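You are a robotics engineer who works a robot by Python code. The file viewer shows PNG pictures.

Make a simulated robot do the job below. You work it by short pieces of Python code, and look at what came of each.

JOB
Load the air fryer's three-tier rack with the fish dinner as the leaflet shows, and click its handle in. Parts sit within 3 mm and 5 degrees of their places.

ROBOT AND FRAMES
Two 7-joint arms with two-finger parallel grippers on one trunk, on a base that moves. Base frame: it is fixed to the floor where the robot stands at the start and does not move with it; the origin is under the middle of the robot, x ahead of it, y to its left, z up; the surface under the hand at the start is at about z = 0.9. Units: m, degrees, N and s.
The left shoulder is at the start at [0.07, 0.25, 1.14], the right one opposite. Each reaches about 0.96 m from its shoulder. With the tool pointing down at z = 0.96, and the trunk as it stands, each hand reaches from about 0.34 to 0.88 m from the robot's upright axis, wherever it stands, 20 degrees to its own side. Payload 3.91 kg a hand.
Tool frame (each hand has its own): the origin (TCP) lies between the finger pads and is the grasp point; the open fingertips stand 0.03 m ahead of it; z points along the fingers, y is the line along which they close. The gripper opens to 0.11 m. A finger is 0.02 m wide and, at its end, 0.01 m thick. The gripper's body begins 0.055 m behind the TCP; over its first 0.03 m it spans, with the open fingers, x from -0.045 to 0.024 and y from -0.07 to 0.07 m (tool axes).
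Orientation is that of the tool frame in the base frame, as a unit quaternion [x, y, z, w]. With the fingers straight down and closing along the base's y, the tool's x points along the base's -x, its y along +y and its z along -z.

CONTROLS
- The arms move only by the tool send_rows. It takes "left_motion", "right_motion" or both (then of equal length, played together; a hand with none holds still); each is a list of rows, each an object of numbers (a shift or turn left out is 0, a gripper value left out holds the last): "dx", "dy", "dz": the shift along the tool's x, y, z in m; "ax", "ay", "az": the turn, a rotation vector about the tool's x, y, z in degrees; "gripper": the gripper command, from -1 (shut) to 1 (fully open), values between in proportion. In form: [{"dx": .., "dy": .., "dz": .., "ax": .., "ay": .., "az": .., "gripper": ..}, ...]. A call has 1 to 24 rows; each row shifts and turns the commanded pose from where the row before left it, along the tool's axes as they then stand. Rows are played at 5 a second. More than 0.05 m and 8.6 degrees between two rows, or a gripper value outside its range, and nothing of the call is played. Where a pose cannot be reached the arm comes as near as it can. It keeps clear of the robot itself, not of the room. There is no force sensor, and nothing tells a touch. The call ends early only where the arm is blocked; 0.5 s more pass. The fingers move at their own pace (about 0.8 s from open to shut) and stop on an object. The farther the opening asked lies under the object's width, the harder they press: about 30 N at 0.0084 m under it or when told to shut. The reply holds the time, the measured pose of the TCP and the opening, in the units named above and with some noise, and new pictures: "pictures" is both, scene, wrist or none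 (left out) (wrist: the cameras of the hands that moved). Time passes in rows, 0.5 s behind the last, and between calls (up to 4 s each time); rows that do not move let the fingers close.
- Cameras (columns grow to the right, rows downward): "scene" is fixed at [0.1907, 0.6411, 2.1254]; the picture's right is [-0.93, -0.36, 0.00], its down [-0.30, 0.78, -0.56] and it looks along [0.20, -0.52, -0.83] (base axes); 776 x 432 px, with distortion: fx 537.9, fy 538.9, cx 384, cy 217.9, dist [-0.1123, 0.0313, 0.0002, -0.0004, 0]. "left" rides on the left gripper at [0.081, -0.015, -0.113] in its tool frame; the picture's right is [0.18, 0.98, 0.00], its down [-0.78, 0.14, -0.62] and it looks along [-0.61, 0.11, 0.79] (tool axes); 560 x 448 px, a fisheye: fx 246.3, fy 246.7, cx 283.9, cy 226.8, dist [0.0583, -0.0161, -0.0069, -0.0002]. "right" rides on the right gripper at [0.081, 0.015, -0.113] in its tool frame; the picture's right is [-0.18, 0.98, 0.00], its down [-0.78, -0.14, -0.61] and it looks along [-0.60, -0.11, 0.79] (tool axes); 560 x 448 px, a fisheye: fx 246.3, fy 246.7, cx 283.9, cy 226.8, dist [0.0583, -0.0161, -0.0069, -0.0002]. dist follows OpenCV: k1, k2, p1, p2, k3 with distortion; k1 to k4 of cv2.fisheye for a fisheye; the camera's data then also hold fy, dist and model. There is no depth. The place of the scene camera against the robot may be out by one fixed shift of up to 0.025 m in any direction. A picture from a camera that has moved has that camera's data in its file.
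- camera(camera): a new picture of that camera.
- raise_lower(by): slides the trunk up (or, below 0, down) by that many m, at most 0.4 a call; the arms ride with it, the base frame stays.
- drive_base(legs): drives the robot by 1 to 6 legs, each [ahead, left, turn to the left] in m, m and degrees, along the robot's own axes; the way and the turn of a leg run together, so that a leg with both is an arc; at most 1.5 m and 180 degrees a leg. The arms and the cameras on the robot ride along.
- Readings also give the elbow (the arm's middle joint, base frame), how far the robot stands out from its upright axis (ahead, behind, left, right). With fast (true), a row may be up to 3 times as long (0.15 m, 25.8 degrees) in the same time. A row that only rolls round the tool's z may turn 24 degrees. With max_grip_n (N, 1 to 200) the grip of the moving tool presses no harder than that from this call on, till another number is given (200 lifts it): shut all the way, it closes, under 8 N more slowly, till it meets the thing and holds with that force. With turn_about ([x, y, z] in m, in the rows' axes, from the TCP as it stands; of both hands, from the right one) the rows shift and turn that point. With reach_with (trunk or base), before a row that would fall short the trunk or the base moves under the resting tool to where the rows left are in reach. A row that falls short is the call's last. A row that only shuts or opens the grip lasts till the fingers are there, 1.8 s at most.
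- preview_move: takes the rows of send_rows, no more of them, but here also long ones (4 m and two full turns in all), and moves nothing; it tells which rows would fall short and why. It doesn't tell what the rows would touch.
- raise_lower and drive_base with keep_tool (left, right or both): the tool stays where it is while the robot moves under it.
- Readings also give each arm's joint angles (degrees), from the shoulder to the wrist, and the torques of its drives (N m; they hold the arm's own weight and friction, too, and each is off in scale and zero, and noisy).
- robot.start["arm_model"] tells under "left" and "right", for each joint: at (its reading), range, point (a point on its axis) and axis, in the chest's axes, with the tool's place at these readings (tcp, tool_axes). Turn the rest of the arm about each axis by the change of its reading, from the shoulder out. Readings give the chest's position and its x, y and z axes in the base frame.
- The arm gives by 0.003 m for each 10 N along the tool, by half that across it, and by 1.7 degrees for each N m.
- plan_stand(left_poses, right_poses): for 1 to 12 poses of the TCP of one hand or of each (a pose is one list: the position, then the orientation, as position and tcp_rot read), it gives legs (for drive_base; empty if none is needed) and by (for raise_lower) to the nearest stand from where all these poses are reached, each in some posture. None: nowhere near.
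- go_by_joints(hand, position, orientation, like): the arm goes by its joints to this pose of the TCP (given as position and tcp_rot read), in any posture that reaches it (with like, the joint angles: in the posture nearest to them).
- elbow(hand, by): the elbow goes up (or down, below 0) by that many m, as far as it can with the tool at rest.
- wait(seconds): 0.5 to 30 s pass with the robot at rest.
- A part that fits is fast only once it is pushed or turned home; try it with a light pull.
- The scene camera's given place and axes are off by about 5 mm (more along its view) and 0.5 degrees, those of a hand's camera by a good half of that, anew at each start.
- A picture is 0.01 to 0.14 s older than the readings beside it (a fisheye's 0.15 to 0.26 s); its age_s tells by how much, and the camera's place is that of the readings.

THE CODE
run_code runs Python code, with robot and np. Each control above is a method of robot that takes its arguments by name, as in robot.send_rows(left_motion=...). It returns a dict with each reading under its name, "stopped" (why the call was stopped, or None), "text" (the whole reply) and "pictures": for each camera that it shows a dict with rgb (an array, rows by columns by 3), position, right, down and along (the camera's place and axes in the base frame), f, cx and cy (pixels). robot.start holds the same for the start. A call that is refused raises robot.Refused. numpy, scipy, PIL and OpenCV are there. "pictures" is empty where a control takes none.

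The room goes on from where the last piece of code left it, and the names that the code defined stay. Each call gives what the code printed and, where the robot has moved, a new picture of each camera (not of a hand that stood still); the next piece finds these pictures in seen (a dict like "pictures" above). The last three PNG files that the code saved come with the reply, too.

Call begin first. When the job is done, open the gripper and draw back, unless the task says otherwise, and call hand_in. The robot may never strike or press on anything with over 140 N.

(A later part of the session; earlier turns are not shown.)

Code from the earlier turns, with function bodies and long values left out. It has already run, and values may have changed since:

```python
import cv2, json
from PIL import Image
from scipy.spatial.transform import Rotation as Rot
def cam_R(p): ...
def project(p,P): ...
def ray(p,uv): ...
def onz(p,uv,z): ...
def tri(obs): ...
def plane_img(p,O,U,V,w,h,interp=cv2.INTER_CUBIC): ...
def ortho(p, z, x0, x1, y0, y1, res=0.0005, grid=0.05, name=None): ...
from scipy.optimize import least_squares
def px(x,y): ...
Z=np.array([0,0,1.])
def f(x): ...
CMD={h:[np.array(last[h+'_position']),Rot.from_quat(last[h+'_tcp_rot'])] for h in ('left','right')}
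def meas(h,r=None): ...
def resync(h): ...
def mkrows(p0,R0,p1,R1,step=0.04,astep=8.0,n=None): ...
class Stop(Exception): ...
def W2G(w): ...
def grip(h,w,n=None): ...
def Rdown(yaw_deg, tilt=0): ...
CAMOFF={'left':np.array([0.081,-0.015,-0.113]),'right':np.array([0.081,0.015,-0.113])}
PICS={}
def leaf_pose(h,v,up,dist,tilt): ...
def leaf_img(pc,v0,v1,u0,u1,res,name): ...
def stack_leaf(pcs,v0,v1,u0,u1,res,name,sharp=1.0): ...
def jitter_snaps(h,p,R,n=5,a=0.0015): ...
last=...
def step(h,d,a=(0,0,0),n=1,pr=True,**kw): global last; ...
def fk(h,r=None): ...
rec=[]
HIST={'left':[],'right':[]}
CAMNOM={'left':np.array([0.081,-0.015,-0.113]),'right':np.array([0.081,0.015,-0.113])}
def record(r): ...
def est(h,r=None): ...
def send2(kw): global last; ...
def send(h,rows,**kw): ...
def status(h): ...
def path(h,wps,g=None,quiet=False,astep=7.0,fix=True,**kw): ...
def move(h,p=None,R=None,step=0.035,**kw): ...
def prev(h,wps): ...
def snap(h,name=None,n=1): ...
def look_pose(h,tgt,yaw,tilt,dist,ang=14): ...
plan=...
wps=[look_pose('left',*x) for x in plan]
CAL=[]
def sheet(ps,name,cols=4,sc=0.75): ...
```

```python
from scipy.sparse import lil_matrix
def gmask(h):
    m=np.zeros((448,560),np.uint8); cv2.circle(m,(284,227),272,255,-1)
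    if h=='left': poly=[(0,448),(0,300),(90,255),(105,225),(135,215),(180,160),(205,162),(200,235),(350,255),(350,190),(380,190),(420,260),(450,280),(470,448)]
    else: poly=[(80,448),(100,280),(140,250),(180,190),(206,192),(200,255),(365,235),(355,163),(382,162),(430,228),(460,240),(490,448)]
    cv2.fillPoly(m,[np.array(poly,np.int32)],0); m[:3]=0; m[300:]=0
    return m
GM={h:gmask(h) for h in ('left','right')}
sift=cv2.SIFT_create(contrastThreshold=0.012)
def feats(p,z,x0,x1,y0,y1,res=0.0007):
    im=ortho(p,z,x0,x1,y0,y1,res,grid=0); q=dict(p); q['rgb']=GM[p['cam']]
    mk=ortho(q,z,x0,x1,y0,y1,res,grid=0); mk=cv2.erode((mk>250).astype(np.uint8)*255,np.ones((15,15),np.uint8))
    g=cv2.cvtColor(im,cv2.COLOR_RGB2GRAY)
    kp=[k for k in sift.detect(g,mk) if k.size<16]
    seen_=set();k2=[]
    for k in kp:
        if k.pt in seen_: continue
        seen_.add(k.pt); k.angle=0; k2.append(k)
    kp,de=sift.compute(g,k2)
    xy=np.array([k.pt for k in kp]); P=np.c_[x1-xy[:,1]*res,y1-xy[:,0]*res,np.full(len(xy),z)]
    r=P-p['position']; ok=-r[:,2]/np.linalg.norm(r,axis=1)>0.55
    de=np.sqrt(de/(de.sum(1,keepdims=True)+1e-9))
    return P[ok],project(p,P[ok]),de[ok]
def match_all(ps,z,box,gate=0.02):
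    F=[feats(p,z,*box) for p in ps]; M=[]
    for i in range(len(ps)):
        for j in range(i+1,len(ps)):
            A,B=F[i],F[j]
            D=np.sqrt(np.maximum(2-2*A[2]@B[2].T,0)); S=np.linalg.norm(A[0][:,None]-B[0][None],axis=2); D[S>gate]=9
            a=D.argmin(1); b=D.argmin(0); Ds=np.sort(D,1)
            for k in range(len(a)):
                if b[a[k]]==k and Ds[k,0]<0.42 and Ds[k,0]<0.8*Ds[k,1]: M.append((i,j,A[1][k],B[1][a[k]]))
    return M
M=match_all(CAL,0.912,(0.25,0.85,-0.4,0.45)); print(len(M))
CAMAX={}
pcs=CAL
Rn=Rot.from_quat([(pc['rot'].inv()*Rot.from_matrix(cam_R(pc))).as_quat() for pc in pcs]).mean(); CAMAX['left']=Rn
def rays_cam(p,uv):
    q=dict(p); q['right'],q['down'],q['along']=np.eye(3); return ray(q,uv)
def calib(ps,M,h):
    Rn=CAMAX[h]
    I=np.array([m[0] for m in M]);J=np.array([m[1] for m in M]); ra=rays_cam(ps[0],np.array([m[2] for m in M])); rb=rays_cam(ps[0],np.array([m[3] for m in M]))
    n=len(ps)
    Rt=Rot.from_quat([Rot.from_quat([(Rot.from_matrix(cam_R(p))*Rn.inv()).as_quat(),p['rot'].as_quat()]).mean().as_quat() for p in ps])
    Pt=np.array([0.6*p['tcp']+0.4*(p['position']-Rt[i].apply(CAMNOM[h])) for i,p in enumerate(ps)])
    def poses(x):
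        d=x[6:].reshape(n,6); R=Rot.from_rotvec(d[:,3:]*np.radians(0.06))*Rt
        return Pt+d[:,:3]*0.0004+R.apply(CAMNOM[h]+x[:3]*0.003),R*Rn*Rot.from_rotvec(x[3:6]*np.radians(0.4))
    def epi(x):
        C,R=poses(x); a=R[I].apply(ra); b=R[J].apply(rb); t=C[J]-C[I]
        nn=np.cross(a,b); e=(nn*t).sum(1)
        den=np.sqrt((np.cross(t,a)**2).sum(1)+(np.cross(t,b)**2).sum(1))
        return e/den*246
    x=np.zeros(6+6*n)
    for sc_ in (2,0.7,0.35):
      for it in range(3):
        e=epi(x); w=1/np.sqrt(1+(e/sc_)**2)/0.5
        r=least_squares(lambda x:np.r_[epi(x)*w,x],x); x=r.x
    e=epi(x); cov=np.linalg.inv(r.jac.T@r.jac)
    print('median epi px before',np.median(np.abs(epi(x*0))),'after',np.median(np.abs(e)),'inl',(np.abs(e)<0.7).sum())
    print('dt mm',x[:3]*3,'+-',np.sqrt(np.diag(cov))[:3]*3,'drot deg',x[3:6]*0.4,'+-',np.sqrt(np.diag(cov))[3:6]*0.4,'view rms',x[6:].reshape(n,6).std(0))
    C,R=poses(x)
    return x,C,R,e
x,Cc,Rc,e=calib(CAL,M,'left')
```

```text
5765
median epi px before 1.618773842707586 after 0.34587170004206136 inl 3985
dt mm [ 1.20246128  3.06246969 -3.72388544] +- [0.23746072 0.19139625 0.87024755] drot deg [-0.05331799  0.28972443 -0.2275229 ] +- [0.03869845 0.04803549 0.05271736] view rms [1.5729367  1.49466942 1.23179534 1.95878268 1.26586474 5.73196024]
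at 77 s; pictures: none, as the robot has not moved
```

```python
d=x[6:].reshape(-1,6)
for i,pl in enumerate(plan): print(pl[1:3],np.round(d[i,:3]*0.4,1),np.round(d[i,3:]*0.06,2), np.round(np.degrees((Rot.from_matrix(cam_R(CAL[i]))*Rn.inv()*CAL[i]['rot'].inv()).as_rotvec()),2))
```

```text
(-21.5, 0) [-0.8 -1.3 -0.5] [-0.16  0.14 -0.19] [-0.01  0.04  0.15]
(-50, -10) [ 0.1  0.9 -0.2] [0.07 0.07 0.07] [-0.09  0.07  0.17]
(-80, 0) [ 0.2  0.4 -0.8] [0.02 0.02 0.12] [-0.12  0.05 -0.18]
(-110, 10) [ 0.2 -0.6 -0.1] [-0.08 -0.01  0.06] [ 0.01 -0.09  0.02]
(-60, 20) [-0.  -0.5  1. ] [-0.   -0.03 -0.06] [ 0.08 -0.    0.01]
(-21.5, 0) [-0.4  0.8 -0.3] [0.01 0.05 0.22] [-0.1  -0.01  0.03]
(15, -10) [ 1.6  0.4 -0.1] [ 0.16 -0.17 -1.04] [ 0.09 -0.04 -0.07]
(50, 0) [ 0.7 -0.4  0.5] [ 0.03 -0.05 -0.04] [ 0.    0.18 -0.04]
(70, 10) [-0.4  0.   0.5] [ 0.   -0.01  0.2 ] [0.04 0.08 0.08]
(20, 10) [-0.7 -0.1  0.1] [-0.32 -0.05  0.4 ] [-0.07 -0.01 -0.05]
(-21.5, 0) [-0.4  0.3 -0.5] [0.05 0.06 0.12] [-0.07  0.   -0.04]
(-21.5, 25) [-0.1  0.1  0.4] [ 0.05 -0.04  0.14] [ 0.02 -0.02 -0.03]
at 77 s; pictures: none, as the robot has not moved
```

```python
def wait(s=0.5):
    global last
    last=robot.wait(seconds=s); record(last); return last
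def snap(h,name=None,n=2,settle=True):
    if settle: wait(0.5)
    ps=[robot.camera(camera=h)['pictures'][h] for i in range(n)]
    p=ps[-1]
    if n>1: p['rgb']=np.mean([q['rgb'] for q in ps],0).round().astype(np.uint8)
    p['cam']=h
    if h!='scene':
        p['tcp'],p['rot']=est(h); p['tcp_m']=meas(h)[0]; p['w']=last[h+'_gripper_width']
    if name: PICS[name]=p
    return p
plan2=[([0.55,0.08,.9],-21.5,38,0.32),([0.60,0.10,.9],-21.5,-15,0.26),([0.6,0.1,.9],25,15,0.27),([0.5,0.08,.9],55,30,0.29),([0.47,0.05,.9],60,-10,0.26),([0.45,0.05,.9],15,-15,0.25),([0.45,0.05,.9],-21.5,10,0.24),([0.5,0.05,.9],-70,35,0.29),([0.47,0.03,.9],-115,25,0.28),([0.47,0.03,.9],-115,-10,0.25),([0.42,-0.17,.9],-90,10,0.28),([0.41,-0.19,.9],-55,15,0.28),([0.41,-0.19,.9],-21.5,5,0.27),([0.41,-0.17,.9],15,10,0.28)]
wps=[look_pose('left',*x) for x in plan2]
print([round(p[2],3) for p,R in wps])
r=prev('left',wps)
if 'every row' in r['text']:
    CAL2=[]
    for p,R in wps:
        move('left',p,R,quiet=True); CAL2.append(snap('left'))
    sheet(CAL2,'a.png',3,0.9)
    M=match_all(CAL2,0.912,(0.25,0.85,-0.4,0.45)); print(len(M))
    x,Cc,Rc,e=calib(CAL2,M,'left'); d=x[6:].reshape(-1,6)
    for i,pl in enumerate(plan2): print(pl[1:3],np.round(d[i,:3]*0.4,1),np.round(d[i,3:]*0.06,2))
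```

```text
[np.float64(1.058), np.float64(1.03), np.float64(1.048), np.float64(1.051), np.float64(1.034), np.float64(1.02), np.float64(1.022), np.float64(1.044), np.float64(1.049), np.float64(1.024), np.float64(1.059), np.float64(1.057), np.float64(1.05), np.float64(1.059)]
every row is in reach
4588
median epi px before 1.612327282609909 after 0.24758648732028782 inl 3391
dt mm [ 0.75353902  3.11338331 -0.95913754] +- [0.19694816 0.16994832 0.48342791] drot deg [ 0.04646655  0.2726434  -0.17955205] +- [0.03375463 0.03863946 0.04167725] view rms [0.67288169 0.93336104 0.50539269 0.37468572 0.26810945 0.5031773 ]
(-21.5, 38) [-0.1 -0.3  0.1] [-0.01  0.01 -0.01]
(-21.5, -15) [-0.5  0.1  0.3] [ 0.02  0.02 -0.03]
(25, 15) [-0.4  0.1 -0.3] [-0.01 -0.    0.  ]
(55, 30) [-0.   0.6  0.2] [ 0.02 -0.03  0.05]
(60, -10) [ 0.2  0.1 -0.1] [-0.03 -0.01  0.01]
(15, -15) [0.2 0.3 0.1] [ 0.03 -0.   -0.05]
(-21.5, 10) [-0.1 -0.5  0.3] [-0.02 -0.01 -0.02]
(-70, 35) [ 0.1  0.  -0. ] [-0.01  0.01  0.04]
(-115, 25) [0.4 0.5 0.1] [ 0.02 -0.01  0.  ]
(-115, -10) [ 0.5 -0.5 -0.2] [-0.03 -0.   -0.02]
(-90, 10) [-0.1  0.3 -0.2] [0.01 0.01 0.03]
(-55, 15) [-0.1 -0.6 -0.3] [-0.04  0.03 -0.04]
(-21.5, 5) [ 0.  -0.2  0.1] [ 0.   -0.01 -0.03]
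(15, 10) [-0.   0.1 -0.1] [0.01 0.02 0.04]
at 113 s; pictures: scene, left, a.png
```

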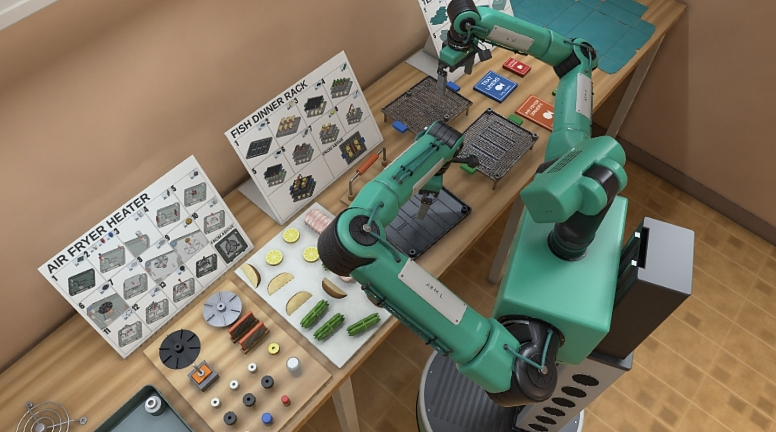

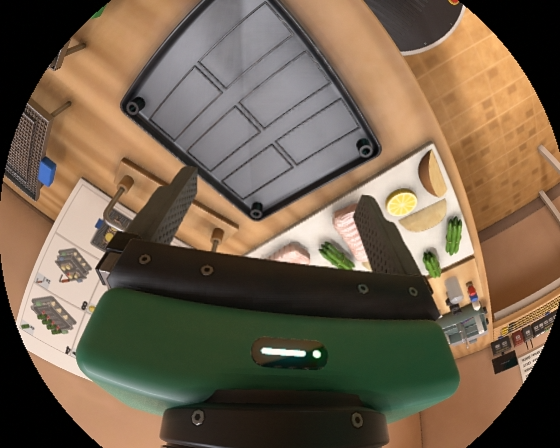

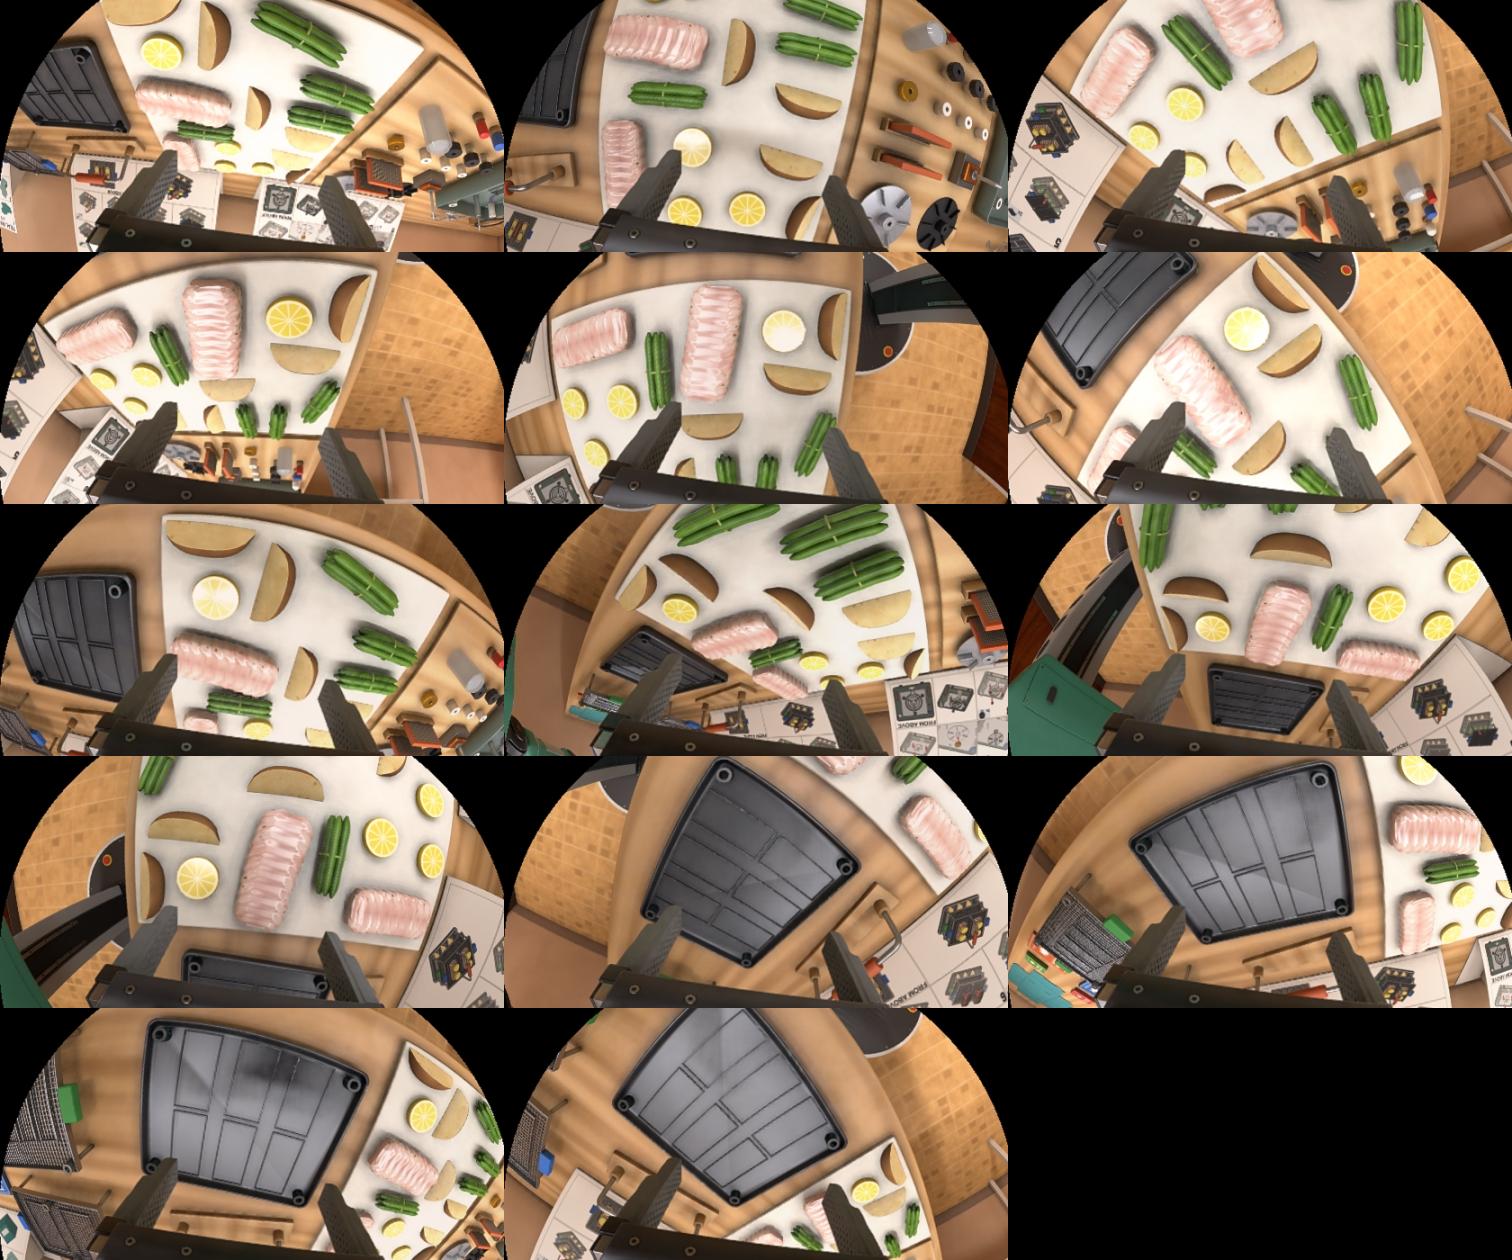

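```python
HE={'left':(CAMNOM['left']+x[:3]*0.003,CAMAX['left']*Rot.from_rotvec(x[3:6]*np.radians(0.4)))}
def setpose(p,C,R):
    p['position']=np.array(C); Mx=R.as_matrix(); p['right'],p['down'],p['along']=Mx[:,0],Mx[:,1],Mx[:,2]; p['cal']=True
for i,p in enumerate(CAL2): setpose(p,Cc[i],Rc[i])
def applycal(p):
    h=p['cam']
    if h not in HE or p.get('cal'): return p
    Rt=Rot.from_quat([(Rot.from_matrix(cam_R(p))*CAMAX[h].inv()).as_quat(),p['rot'].as_quat()]).mean()
    Pt=0.6*p['tcp']+0.4*(p['position']-Rt.apply(CAMNOM[h]))
    p['tcp'],p['rot']=Pt,Rt
    setpose(p,Pt+Rt.apply(HE[h][0]),Rt*HE[h][1]); return p
_snap=snap
def snap(h,name=None,n=2,settle=True): return applycal(_snap(h,name,n,settle))
def axes(yaw):
    a=np.radians(yaw); return np.array([np.cos(a),np.sin(a),0]),np.array([-np.sin(a),np.cos(a),0])
def oview(p,c,yaw,hu,hv,res,mask=False):
    # up = +u, left = +v, centre c
    u,v=axes(yaw); w=int(round(2*hv/res))+1; h=int(round(2*hu/res))+1
    O=np.array(c)+u*hu+v*hv
    im=plane_img(p,O,-v*res,-u*res,w,h)
    if mask:
        q=dict(p); q['rgb']=GM[p['cam']]; return im,plane_img(q,O,-v*res,-u*res,w,h,cv2.INTER_NEAREST)>250
    return im
def oavg(ps,c,yaw,hu,hv,res):
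    A=0;W=0
    for p in ps:
        im,m=oview(p,c,yaw,hu,hv,res,True); A=A+im*m[...,None].astype(float); W=W+m
    return (A/np.maximum(W,1)[...,None]).astype(np.uint8)
def gridon(im,hu,hv,res,g=0.02,col=(0,255,255)):
    im=im.copy()
    for a in np.arange(-np.floor(hu/g+1e-6),np.floor(hu/g+1e-6)+1)*g:
        i=int(round((hu-a)/res)); cv2.putText(im,'%d'%round(a*1000),(1,i-2),0,0.35,col,1)
        for b in np.arange(-np.floor(hv/g+1e-6),np.floor(hv/g+1e-6)+1)*g:
            j=int(round((hv-b)/res)); cv2.drawMarker(im,(j,i),col,cv2.MARKER_CROSS,5,1)
    for b in np.arange(-np.floor(hv/g+1e-6),np.floor(hv/g+1e-6)+1)*g:
        j=int(round((hv-b)/res)); cv2.putText(im,'%d'%round(b*1000),(j+1,10),0,0.35,col,1)
    return im
def save(im,n): Image.fromarray(im).save(n)
def samp(p,P,gray=True):
    uv=project(p,P).astype(np.float32); g=p.setdefault('_g',cv2.cvtColor(p['rgb'],cv2.COLOR_RGB2GRAY).astype(np.float32)) if gray else p['rgb'].astype(np.float32)
    from scipy.ndimage import map_coordinates
    if gray: return map_coordinates(g,[uv[...,1],uv[...,0]],order=1,mode='nearest')
    return np.stack([map_coordinates(g[...,k],[uv[...,1],uv[...,0]],order=1,mode='nearest') for k in range(3)],-1)
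def visible(p,P):
    uv=project(p,P).reshape(-1,2).round().astype(int)
    if (uv<0).any() or (uv[:,0]>=560).any() or (uv[:,1]>=448).any(): return False
    return (GM[p['cam']][uv[:,1],uv[:,0]]>0).all()
from scipy.optimize import minimize
TH=np.linspace(0,2*np.pi,32,endpoint=False); CIR=np.c_[np.cos(TH),np.sin(TH),0*TH]
def ringscore(p,c,r0=0.0025,r1=0.0058,r2=0.009):
    return samp(p,c+CIR*r1).mean()-0.5*samp(p,c+CIR*r0).mean()-0.5*samp(p,c+CIR*r2).mean()
def findring(p,c,span=0.006,**k):
    best=max(((ringscore(p,c+[a,b,0],**k),a,b) for a in np.arange(-span,span+1e-9,0.001) for b in np.arange(-span,span+1e-9,0.001)))
    r=minimize(lambda x:-ringscore(p,c+[x[0]/1e3,x[1]/1e3,0],**k),[best[1]*1e3,best[2]*1e3],method='Nelder-Mead',options=dict(xatol=0.02,fatol=0.01,initial_simplex=np.array([[0,0],[.5,0],[0,.5]])+[best[1]*1e3,best[2]*1e3]))
    return c+[r.x[0]/1e3,r.x[1]/1e3,0],-r.fun
TV=CAL2[10:14]
u,v=axes(-26.3); c0=np.array([0.4045,-0.196,0.92])
SOCK=[]
for a,b in ((1,1),(1,-1),(-1,-1),(-1,1)):
    c=c0+a*0.08*u+b*0.1*v; obs=[]
    for p in TV:
        if visible(p,c+CIR*0.012):
            q,s=findring(p,c); obs.append((p,project(p,q)))
    X,res=tri(obs); SOCK.append(X); print(X,res)
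SOCK=np.array(SOCK)
print([np.linalg.norm(SOCK[i]-SOCK[(i+1)%4]) for i in range(4)],SOCK.mean(0))
```

```text
[ 0.5226134  -0.1419779   0.91414984] [array([-1.7,  6.5]), array([ 5.7, -1.3]), array([-0.4, -1.3]), array([ 0.8, -1.3])]
[ 0.42723072 -0.3144735   0.92864201] [array([-1.7, -0.5]), array([ 1.5, -0.9]), array([-2.4,  1.3])]
[ 0.292961   -0.24750603  0.92163797] [array([0., 0.]), array([-0., -0.])]
[ 0.38228052 -0.06480161  0.92018854] [array([-0.1, -0.2]), array([-0.2, -0.1]), array([-0.2,  0.1]), array([-0.1,  0.1])]
[np.float64(0.1976426327569691), np.float64(0.15020671320767706), np.float64(0.203373995072353), np.float64(0.1602684131069698)] [ 0.40627141 -0.19218976  0.92115459]
at 113 s; pictures: none, as the robot has not moved
```

```python
rows=[]
for a,b in ((1,1),(1,-1),(-1,-1),(-1,1)):
    c=c0+a*0.08*u+b*0.1*v
    rows.append(np.hstack([gridon(oview(p,c,-26.3,0.02,0.02,0.00015),0.02,0.02,0.00015,0.01) for p in TV]))
save(np.vstack(rows),'a.png')
c1=c0.copy(); c1[2]=0.9035
save(gridon(oavg(TV[1:],c1,-26.3,0.11,0.13,0.0002),0.11,0.13,0.0002),'b.png')
```

```text
at 113 s; pictures: a.png, b.png
```

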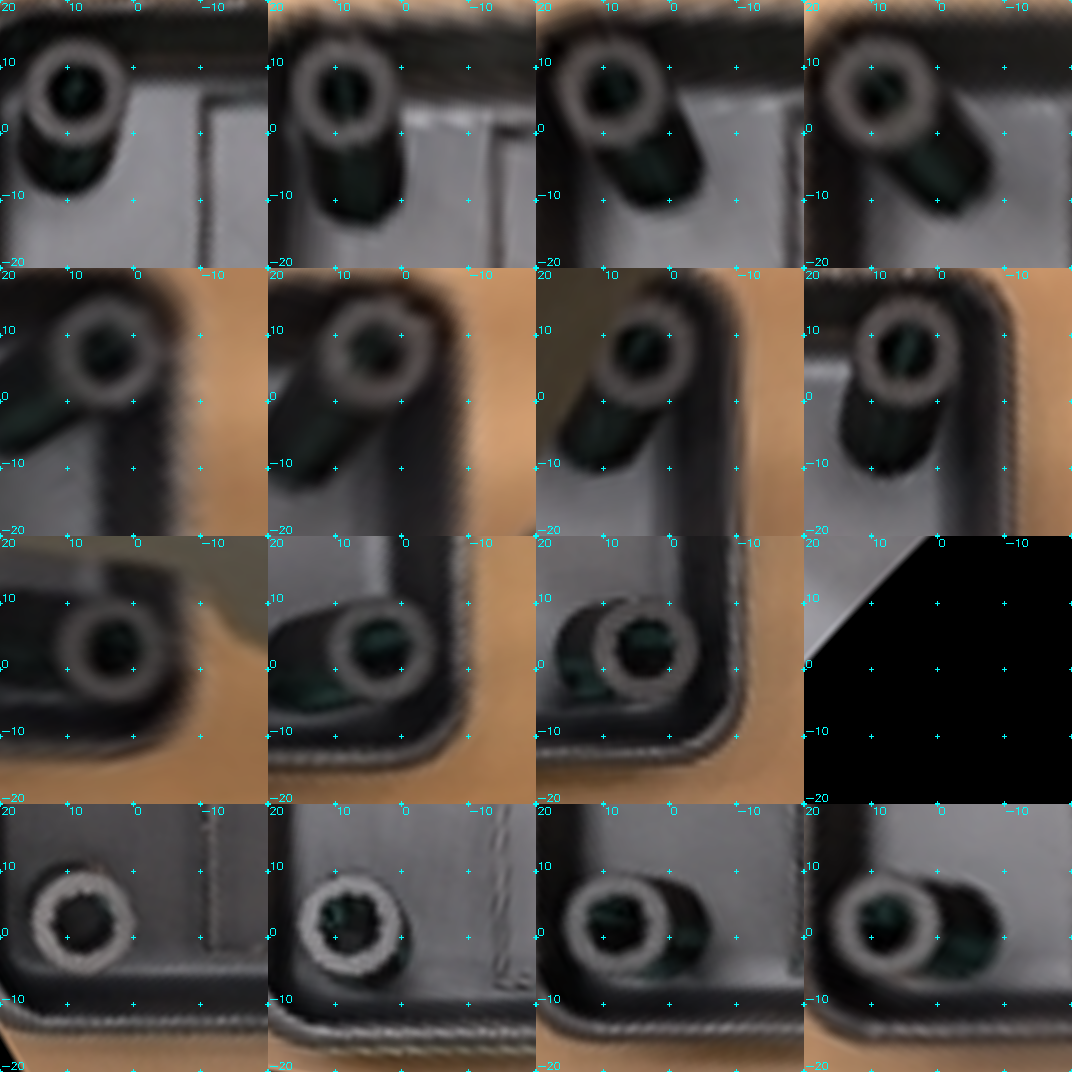

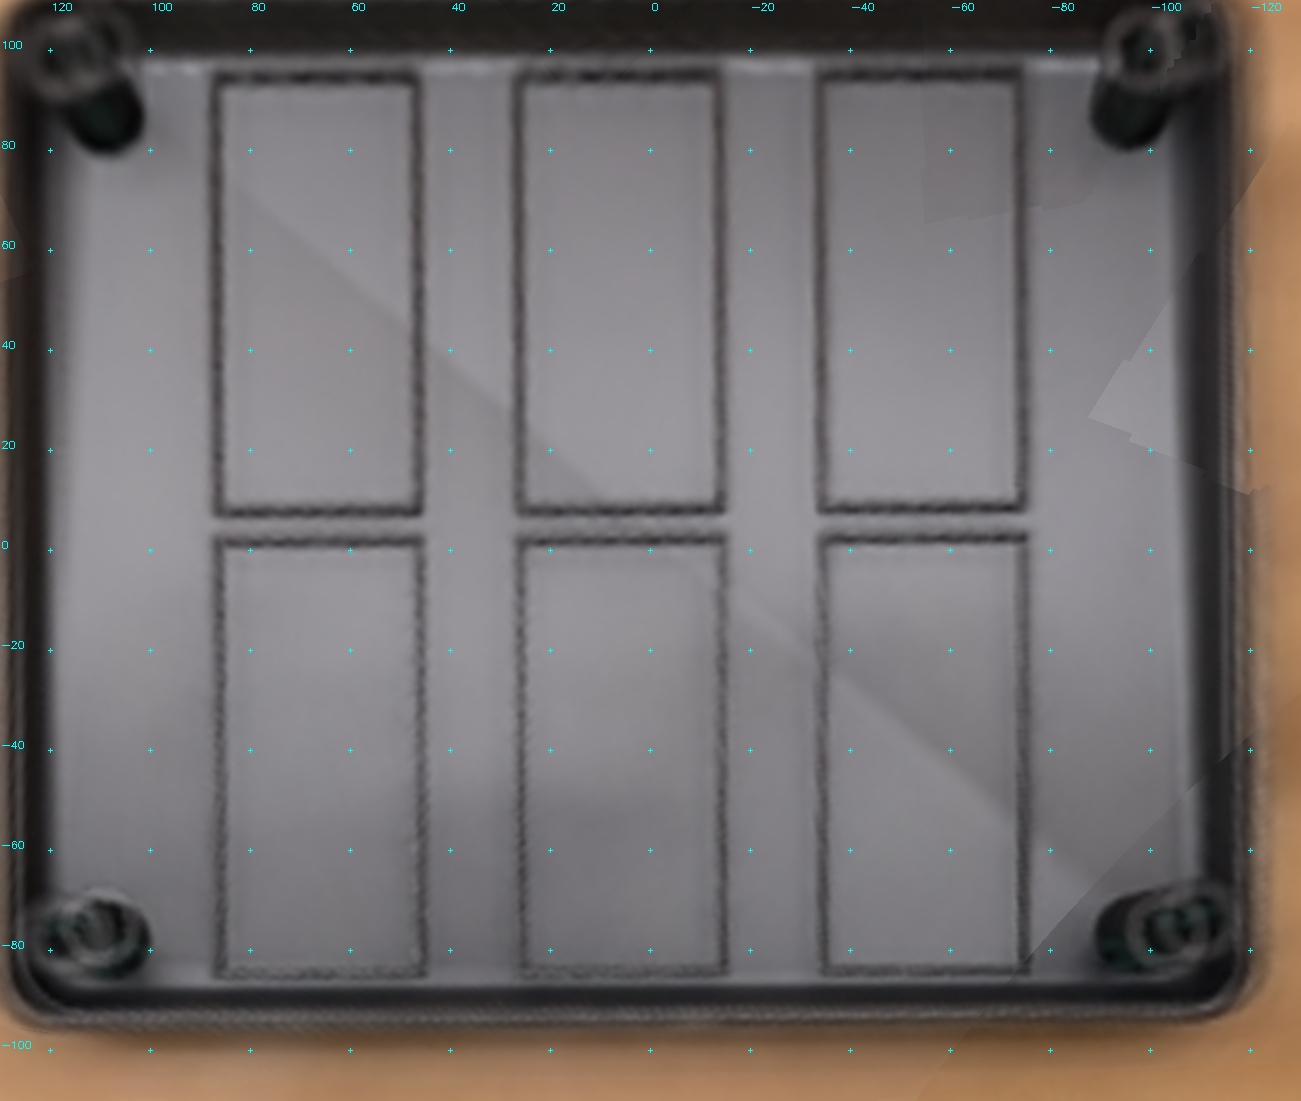

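```python
c0=c0+0.005*u+0.006*v; u,v=axes(-26.1)
SOCK=[]
for a,b in ((1,1),(1,-1),(-1,-1),(-1,1)):
    c=c0+a*0.082*u+b*0.102*v; obs=[]
    for p in TV:
        if visible(p,c+CIR*0.009):
            q,s=findring(p,c,0.002,r0=0.003,r1=0.0059,r2=0.003); obs.append((p,project(p,q)))
    X,res=tri(obs); SOCK.append(X); print(X,res)
SOCK=np.array(SOCK)
print([np.linalg.norm(SOCK[i]-SOCK[(i+1)%4]) for i in range(4)],SOCK.mean(0))
dv=SOCK[0]-SOCK[1]+SOCK[3]-SOCK[2]; du=SOCK[0]-SOCK[3]+SOCK[1]-SOCK[2]
print(np.degrees(np.arctan2(-dv[0],dv[1])),np.degrees(np.arctan2(du[1],du[0])))
def outline_pts():
    P=[]
    for a in (-1,1):
        for b in (-1,0,1):
            for t in np.linspace(-0.9,0.9,12):
                P+= [(a,b,t,1,1),(a,b,t,-1,1),(a,b,1,t,0),(a,b,-1,t,0)]
    return np.array(P)
OP=outline_pts()
def trayscore(x,ps):
    u,v=axes(x[3]); c=np.array(x[:3])/1e3
    P=c+((OP[:,0]*x[4]+OP[:,2]*x[6])[:,None]*u+(OP[:,1]*x[5]+OP[:,3]*x[7])[:,None]*v)/1e3
    n=np.where(OP[:,4:5]>0,v,u)*0.002
    return sum((samp(p,P)-0.5*samp(p,P+n)-0.5*samp(p,P-n)).clip(-40,20).mean() for p in ps)
x0=np.r_[c0[:2]*1e3,903.5,-26.1,46.3,60.3,43.3,20.3]
r=minimize(trayscore,x0,args=(TV[1:],),method='Powell'); print(np.round(r.x,2),r.fun)
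# wedge views
def persp(p,c,half,res):
    d=np.array(c)-p['position']; d/=np.linalg.norm(d); rt=np.cross(d,Z); rt/=np.linalg.norm(rt); dn=np.cross(d,rt)
    n=int(2*half/res)
    return plane_img(p,np.array(c)-rt*half-dn*half,rt*res,dn*res,n,n)
cw=np.array([0.538,0.095,0.915])
ims=[persp(p,cw,0.05,0.0003) for p in CAL2[:10]+CAL2[12:14]]
save(np.vstack([np.hstack(ims[i:i+4]) for i in (0,4,8)]),'a.png')
```

```text
[ 0.5298957  -0.13687012  0.91995385] [array([0., 0.]), array([0., 0.]), array([ 0.1, -0.2]), array([-0.1,  0.1])]
[ 0.44020638 -0.32002772  0.92070422] [array([-0.1,  0.1]), array([ 0.2, -0.1]), array([-0.1,  0. ])]
[ 0.29339684 -0.24771742  0.92140539] [array([0.1, 0.1]), array([-0. , -0.2])]
[ 0.3823194  -0.06489416  0.92002462] [array([-0.1, -0.2]), array([-0. ,  0.1]), array([-0.1,  0. ]), array([-0. ,  0.1])]
[np.float64(0.20393980626712988), np.float64(0.16365302604180174), np.float64(0.2033063565507829), np.float64(0.1641928929588483)] [ 0.41145458 -0.19237736  0.92052202]
-26.014046023095588 -26.110692681688892
[ 411.26 -192.75  904.72  -25.93   46.03   59.94   43.02   20.01] -96.456345
at 113 s; pictures: a.png
```

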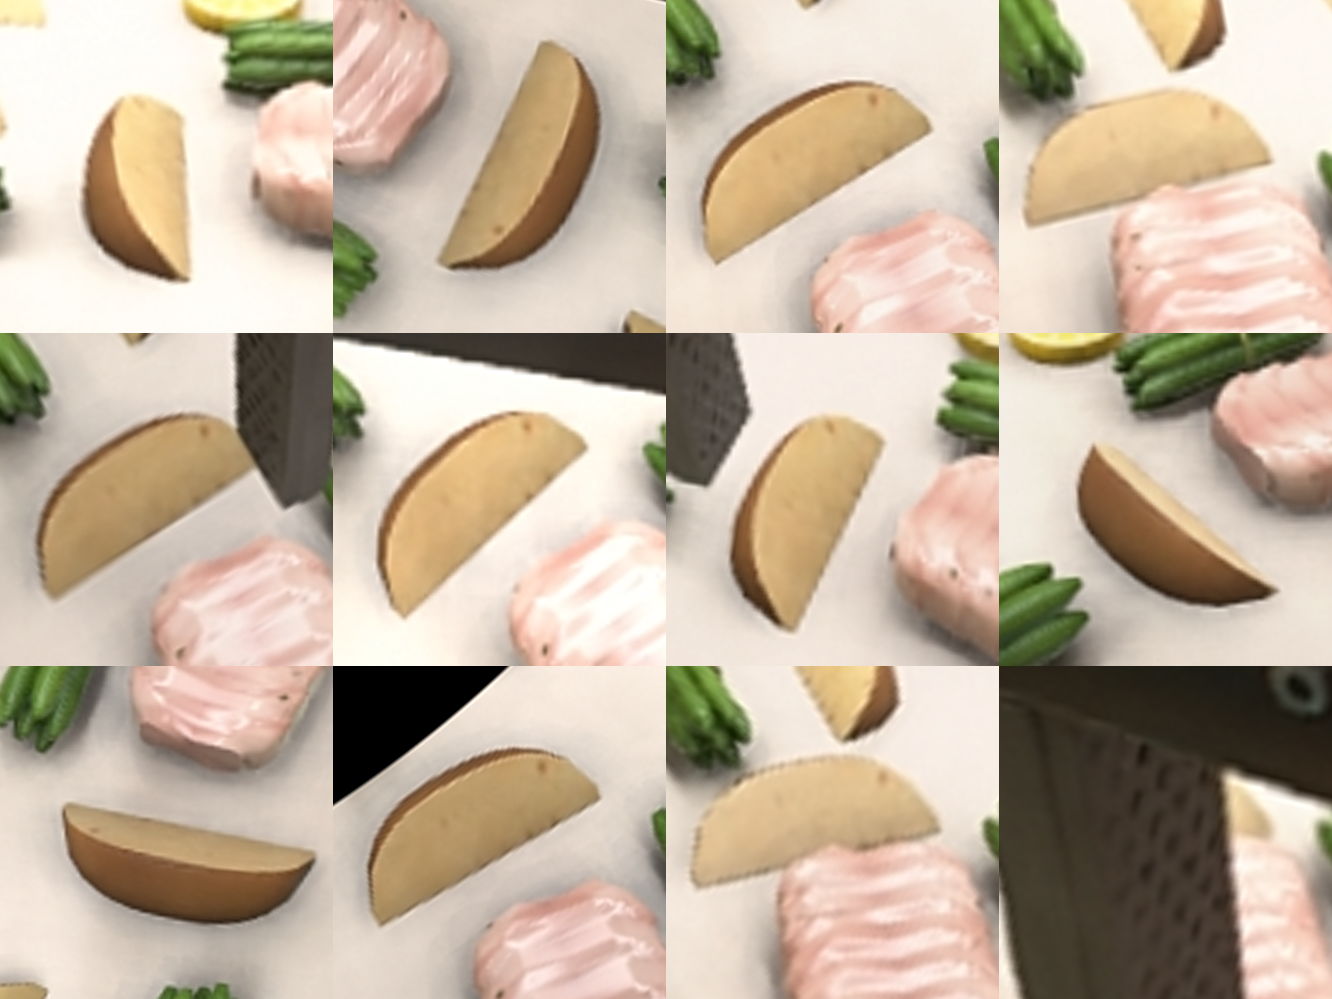

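```python
from scipy.spatial import ConvexHull
from scipy.ndimage import map_coordinates
TRAY=dict(c=np.array([0.4113,-0.1926,0.904]),yaw=-26.0)
def wedge_pts(L,Rr,ang,pw,q):
    # local: x along the sharp edge, +y toward the skin, origin at the middle of the sharp edge
    t=np.sin(np.linspace(-np.pi/2,np.pi/2,25)); r=Rr*np.maximum(1-np.abs(t)**pw,0)**q
    a=np.radians(np.linspace(0,ang,7))
    return np.stack([np.repeat(t*L/2,7),np.outer(r,np.cos(a)).ravel(),np.outer(r,np.sin(a)).ravel()],1)
def colfeat(p,kind):
    k='_f'+kind
    if k not in p:
        f=p['rgb'].astype(np.float32)
        if kind=='sat': g=(f[...,:2].mean(2)-f[...,2])/(f.mean(2)+40)*2-f.mean(2)/255*0.4
        if kind=='rb': g=(f[...,0]-f[...,2])/100
        if kind=='green': g=(f[...,1]-0.5*f[...,0]-0.5*f[...,2])/(f.mean(2)+40)*2
        if kind=='dark': g=-f.mean(2)/150
        if kind=='pink': g=(f[...,0]-f[...,1])/50
        if kind=='yel': g=(f[...,:2].mean(2)-f[...,2])/100
        if kind=='blue': g=(f[...,2]-f[...,0])/100
        p[k]=g
    return p[k]
def sil_obs(p,P,kind,rng,minstep=0.12,mask=None,sp=2.0):
    uv=project(p,P); H=ConvexHull(uv).vertices; out=[]
    g=colfeat(p,kind); ts=np.arange(-rng,rng+0.01,0.25); mk=GM[p['cam']] if mask is None else mask
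    ia,ib,ff,nn,qq=[],[],[],[],[]
    for a,b in zip(H,np.roll(H,-1)):
        d=uv[b]-uv[a]; l=np.linalg.norm(d)
        if l<0.3: continue
        n=np.array([d[1],-d[0]])/l; m=max(1,int(round(l/sp)))
        for f in (np.arange(m)+0.5)/m: ia.append(a);ib.append(b);ff.append(f);nn.append(n)
    ia,ib,ff,nn=map(np.array,(ia,ib,ff,nn))
    q=project(p,P[ia]*(1-ff[:,None])+P[ib]*ff[:,None])
    S=q[:,None]+ts[None,:,None]*nn[:,None]
    f=lambda o: map_coordinates(g,[(S+o*nn[:,None])[...,1],(S+o*nn[:,None])[...,0]],order=1,mode='nearest')
    D=f(-1.0)-f(1.0); k=(D*(1-0.3*(ts/rng)**2)).argmax(1); Dm=D[np.arange(len(k)),k]
    Wt=np.clip(D-0.5*Dm[:,None],0,None)*(np.abs(ts[None]-ts[k][:,None])<1.6); t=(Wt*ts).sum(1)/(Wt.sum(1)+1e-9)
    e=q+t[:,None]*nn; ei=e.round().astype(int)
    ok=(Dm>minstep)&(k>0)&(k<len(ts)-1)&(ei[:,0]>=0)&(ei[:,0]<mk.shape[1])&(ei[:,1]>=0)&(ei[:,1]<mk.shape[0])
    ok[ok]=mk[ei[ok,1],ei[ok,0]]>0
    return ia[ok],ib[ok],ff[ok],nn[ok],e[ok]
def silfit(ps,models,x0,kind,rngs=(6,4,2.5,2,2),prior=None,masks=None,minstep=0.12,verbose=True):
    # models(x) -> list of point sets
    x=np.array(x0,float)
    for rng in rngs:
        Ps=models(x); obs=[]
        for i,p in enumerate(ps):
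            for k,P in enumerate(Ps):
                c=project(p,P.mean(0))
                if not(0<c[0]<p['rgb'].shape[1] and 0<c[1]<p['rgb'].shape[0]): continue
                o=sil_obs(p,P,kind,rng,minstep,None if masks is None else masks[i])
                if len(o[0])>5: obs.append((p,k,o))
        def res(x):
            Ps=models(x); r=[((project(p,Ps[k][ia]*(1-ff[:,None])+Ps[k][ib]*ff[:,None])-e)*nn).sum(1) for p,k,(ia,ib,ff,nn,e) in obs]
            if prior: r.append(prior(x))
            return np.concatenate(r)
        r=least_squares(res,x,loss='cauchy',f_scale=max(0.5,rng/4),max_nfev=15); x=r.x
    if verbose: print('n',len(r.fun),'med px',round(float(np.median(np.abs(r.fun))),2))
    return x
def place_pts(P,x,y,z,yaw): return Rot.from_euler('z',yaw,degrees=True).apply(P)+np.array([x,y,z])
def overlay(p,Ps,half=None,sc=4,size=330):
    c=project(p,np.vstack(Ps)); lo=c.min(0);hi=c.max(0); m=(lo+hi)/2; half=half or (hi-lo).max()/2+10; sc=size/(2*half)
    Mx=np.array([[sc,0,size/2-sc*m[0]],[0,sc,size/2-sc*m[1]]]); im=cv2.warpAffine(p['rgb'],Mx,(size,size),flags=cv2.INTER_CUBIC)
    for P in Ps:
        uv=project(p,P); H=ConvexHull(uv).vertices; Q=np.vstack([P[a]+(P[b]-P[a])*np.linspace(0,1,6)[:,None] for a,b in zip(H,np.roll(H,-1))])
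        q=project(p,Q)*sc+Mx[:,2]; cv2.polylines(im,[(q*16).astype(np.int32)],True,(0,255,255),1,cv2.LINE_AA,4)
    return im
def tile(ims,cols,name):
    ims=list(ims)
    while len(ims)%cols: ims.append(ims[0]*0)
    save(np.vstack([np.hstack(ims[i:i+cols]) for i in range(0,len(ims),cols)]),name)
im=oavg([CAL2[1],CAL2[2],CAL2[4],CAL2[5],CAL2[6],CAL2[9]],[0.55,0.1,0.906],0,0.27,0.22,0.0005)
save(gridon(im,0.27,0.22,0.0005,0.05,(0,0,255)),'a.png')
```

```text
at 113 s; pictures: a.png
```

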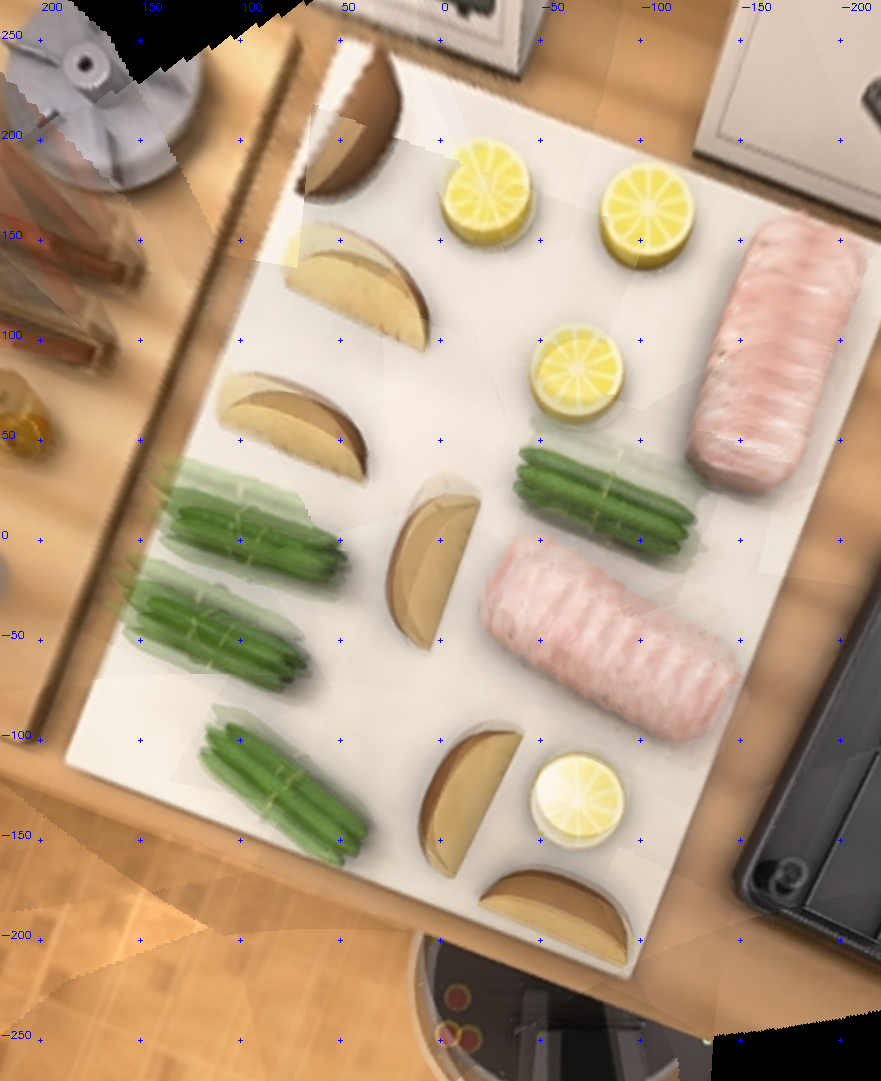

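```python
def pxy(c,r): return np.array([0.82-r*0.0005,0.32-c*0.0005])
tips=[((429,650),(479,499)),((453,878),(522,734)),((481,900),(627,966)),((220,420),(366,484)),((287,285),(427,351)),((378,48),(297,190))]
W0=[]
for a,b in tips:
    a,b=pxy(*a),pxy(*b); d=b-a; W0.append([*((a+b)/2*1000),np.degrees(np.arctan2(d[1],d[0]))])
W0=np.array(W0); print(W0)
def wm(x):
    P=wedge_pts(x[0]/1e3,x[1]/1e3,x[2],x[3],x[4])
    return [place_pts(P,w[0]/1e3,w[1]/1e3,x[5]/1e3,w[2]) for w in x[6:].reshape(-1,3)]
xw=silfit(CAL2[:10],wm,np.r_[80,30,60,2.3,0.5,906,W0.ravel()],'sat',rngs=(5,3,2,2))
print(np.round(xw[:6],2)); print(np.round(xw[6:].reshape(-1,3),1))
Ps=wm(xw)
tile([overlay(CAL2[i],[Ps[k]]) for k,i in ((0,0),(0,1),(0,2),(0,7),(0,8),(1,6),(1,4),(2,6),(3,1),(4,1),(4,2),(5,1))],4,'a.png')
```

```text
[[ 532.75         93.          -18.32104086]
 [ 417.           76.25        -25.60218755]
 [ 353.5          43.         -114.32557524]
 [ 594.          173.5        -113.67053848]
 [ 661.          141.5        -115.24052926]
 [ 760.5         151.25        150.29859045]]
n 3220 med px 0.17
[7.8140e+01 3.0220e+01 4.1790e+01 2.7800e+00 5.8000e-01 9.1103e+02]
[[ 530.8   91.6  -18.9]
 [ 417.5   75.3  -25.9]
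 [ 353.8   45.5 -113.6]
 [ 591.3  173.  -112.8]
 [ 657.7  141.9 -116.9]
 [ 753.5  151.9  150.2]]
at 113 s; pictures: a.png
```

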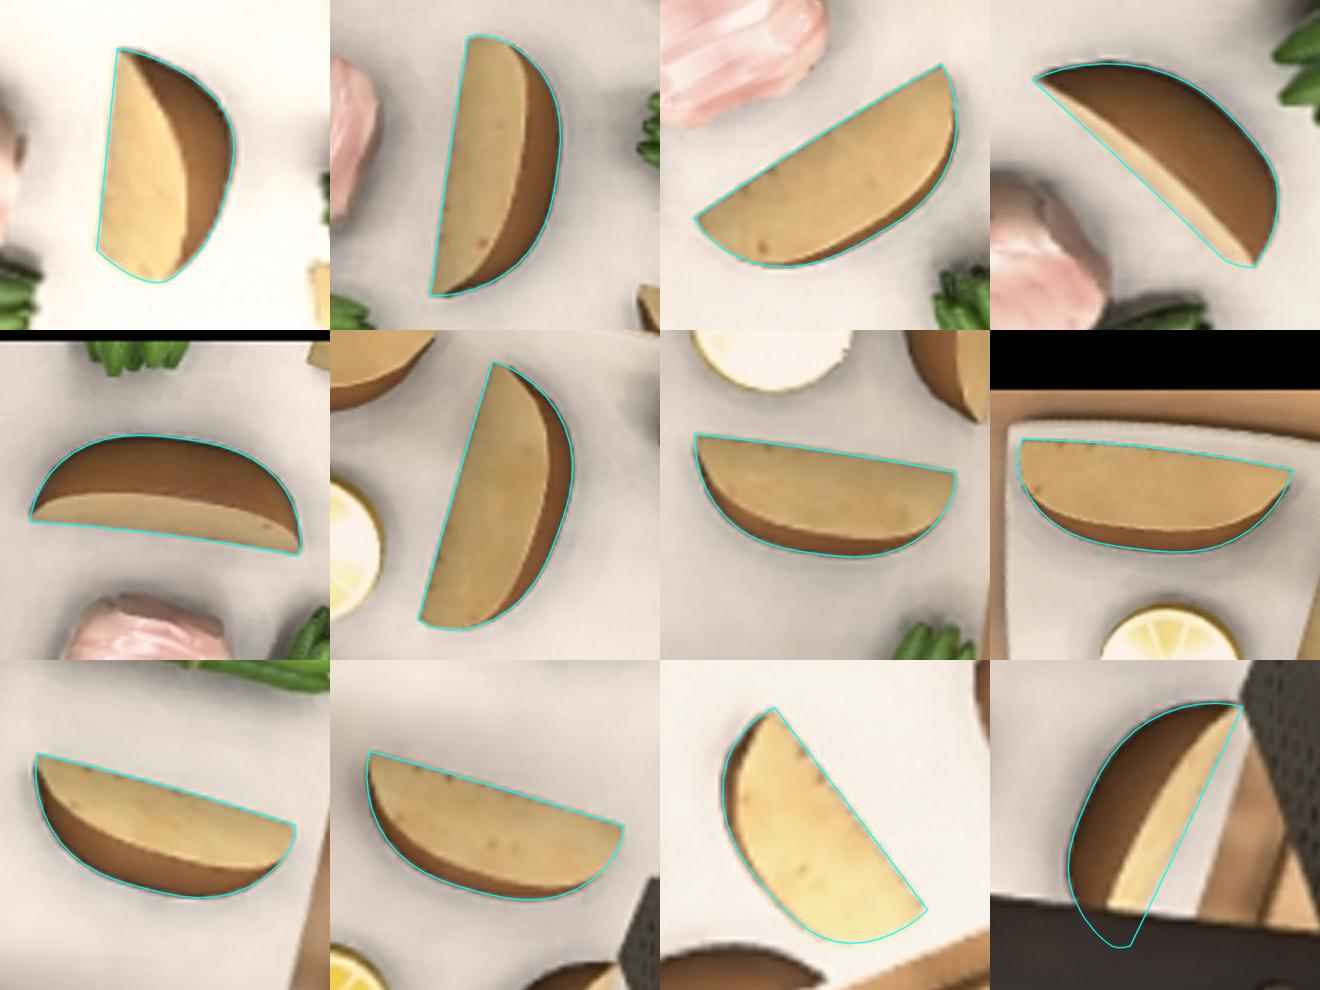

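```python
p=CAL2[6]
def tool_img(p,O,Ux,Vx,w,h):
    return plane_img(p,p['tcp']+p['rot'].apply(O),p['rot'].apply(Ux),p['rot'].apply(Vx),w,h)
def toolcam(p):
    q=dict(p); setpose(q,HE[p['cam']][0],HE[p['cam']][1]); return q
res=0.00015
ims=[]
for sgn in (1,-1):
    im=plane_img(toolcam(p),[-0.03,sgn*p['w']/2,-0.03],[res,0,0],[0,0,res],400,533)
    im=np.clip(im*1.6,0,255).astype(np.uint8)
    for xx in (-0.01,0,0.01):
        for zz in (-0.02,-0.01,0,0.01,0.02,0.03): cv2.drawMarker(im,(int((xx+0.03)/res),int((zz+0.03)/res)),(0,255,255),cv2.MARKER_CROSS,7,1)
    ims.append(im)
im=plane_img(toolcam(p),[0.01,-0.09,-0.03],[0,0.000225,0],[0,0,0.000225],800,355); im=np.clip(im*1.6,0,255).astype(np.uint8)
for yy in (-0.075,-0.065,-0.055,0.055,0.065,0.075):
    for zz in (-0.02,-0.01,0,0.01,0.02,0.03): cv2.drawMarker(im,(int((yy+0.09)/0.000225),int((zz+0.03)/0.000225)),(0,255,255),cv2.MARKER_CROSS,7,1)
save(np.vstack([np.hstack(ims),im]),'a.png')
```

```text
at 113 s; pictures: a.png
```

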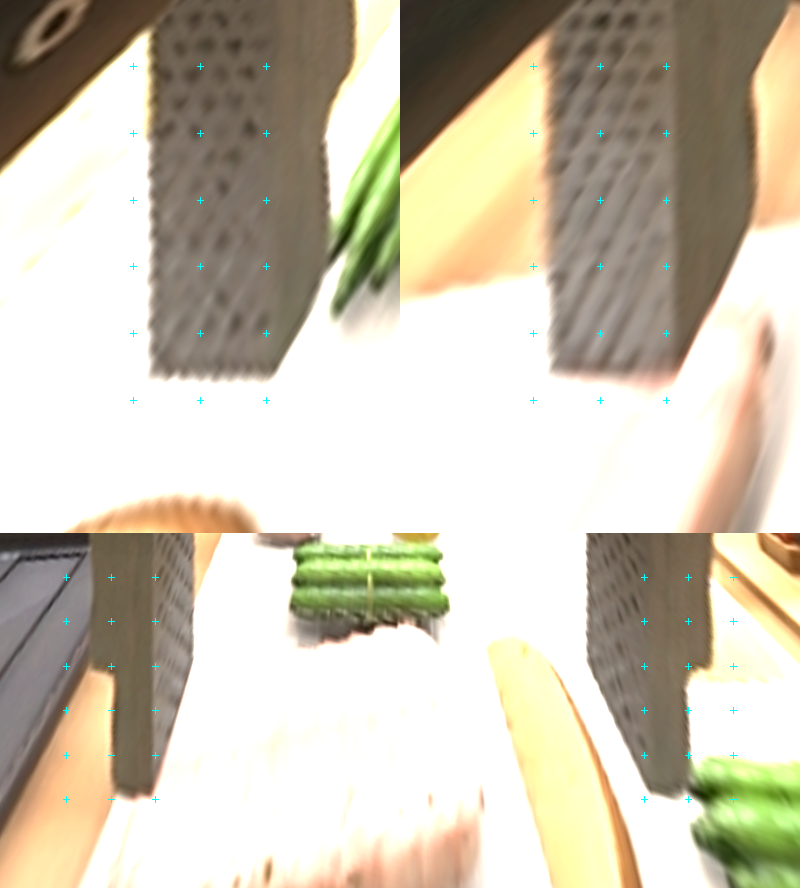

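```python
R=Rdown(-20)
path('left',[([0.47,0.0,1.06],R),([0.475,0.155,1.0],R)],g=W2G(0.03))
pc=snap('left'); 
move('left',[0.475,0.155,0.948],R,step=0.015)
for i in range(11):
    step('left',[0,0,-0.001],pr=False); p,_=est('left'); print(i,np.round(p,4),np.round(fk('left')[0][2],4),last['left_joint torques'])
    if p[2]>0.948-0.001*(i+1)+0.0025: break
pc=snap('left','touch')
step('left',[0,0,0.02],n=2)
```

```text
left pos [0.474  0.1567 1.    ] err [-1.   1.7 -0. ] rot [ 0.2 -0.   0.2] w 0.0306 J [105.3, 43.4, -99.5, 121.0, 99.9, -85.5, 56.5]
left pos [0.4751 0.153  0.9626] err [ 0.1 -2.  14.6] rot [ 0.9 -1.1 -0. ] w 0.0300 J [101.4, 42.8, -102.1, 120.9, 93.9, -82.5, 57.1]
STOPPED stopped in row 1 (left hand): the arm was blocked; the commanded pose is now the measured one
time_s: 119.9
left_position: [0.4799, 0.1554, 0.9628]
left_tcp_rot: [0.172, 0.985, 0.016, 0.01]
left_gripper_width: 0.0303
left_joint angles: [102.0, 42.2, -101.8, 121.1, 93.9, -83.7, 58.0]
left_joint torques: [16.65, 2.38, 5.02, 0.39, -0.21, -0.21, 0.08]
left_elbow: [0.3723, 0.5064, 1.2008]
right_position: [0.4197, -0.5006, 1.1495]
right_tcp_rot: [0.186, 0.982, -0.001, -0.001]
right_gripper_width: 0.1099
right_joint angles: [132.4, 84.2, -103.1, 111.0, -75.0, 115.5, -128.9]
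right_joint torques: [9.82, -12.05, 9.72, -1.94, 0.13, 0.18, 0.04]
right_elbow: [0.1187, -0.6458, 1.1784]
left joints allow a turn about the tool's z of: [230.0, -110.0]
trunk travel left (down, up): [-0.578, 0.362]
robot x, y, heading: [-0.0042, 0.0016, 0.1]
stands out: [0.526, 0.29, 0.578, 0.718]
chest position: [0.0042, -0.0002, 1.1406]
chest axes: [[1.0, 0.0003, -0.0035], [-0.0003, 1.0, 0.0013], [0.0035, -0.0013, 1.0]]
stopped in row 1 (left hand): the arm was blocked; the commanded pose is now the measured one
Traceback (most recent call last):
  File "code26", line 7, in <module>
    step('left',[0,0,-0.001],pr=False); p,_=est('left'); print(i,np.round(p,4),np.round(fk('left')[0][2],4),last['left_joint torques'])
    ~~~~^^^^^^^^^^^^^^^^^^^^^^^^^^^^^^
  File "code12", line 6, in step
    send(h,rows,**kw); p1,R1=meas(h)
    ~~~~^^^^^^^^^^^^^
  File "code15", line 27, in send
    for i in range(0,len(rows),24): send2({h+'_motion':rows[i:i+24],**kw})
                                    ~~~~~^^^^^^^^^^^^^^^^^^^^^^^^^^^^^^^^^
  File "code15", line 25, in send2
    print('STOPPED',last['stopped']); print(last['text']); raise Stop()
                                                           ^^^^^^^^^^^^
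Stop
at 120 s; pictures: scene, left
```

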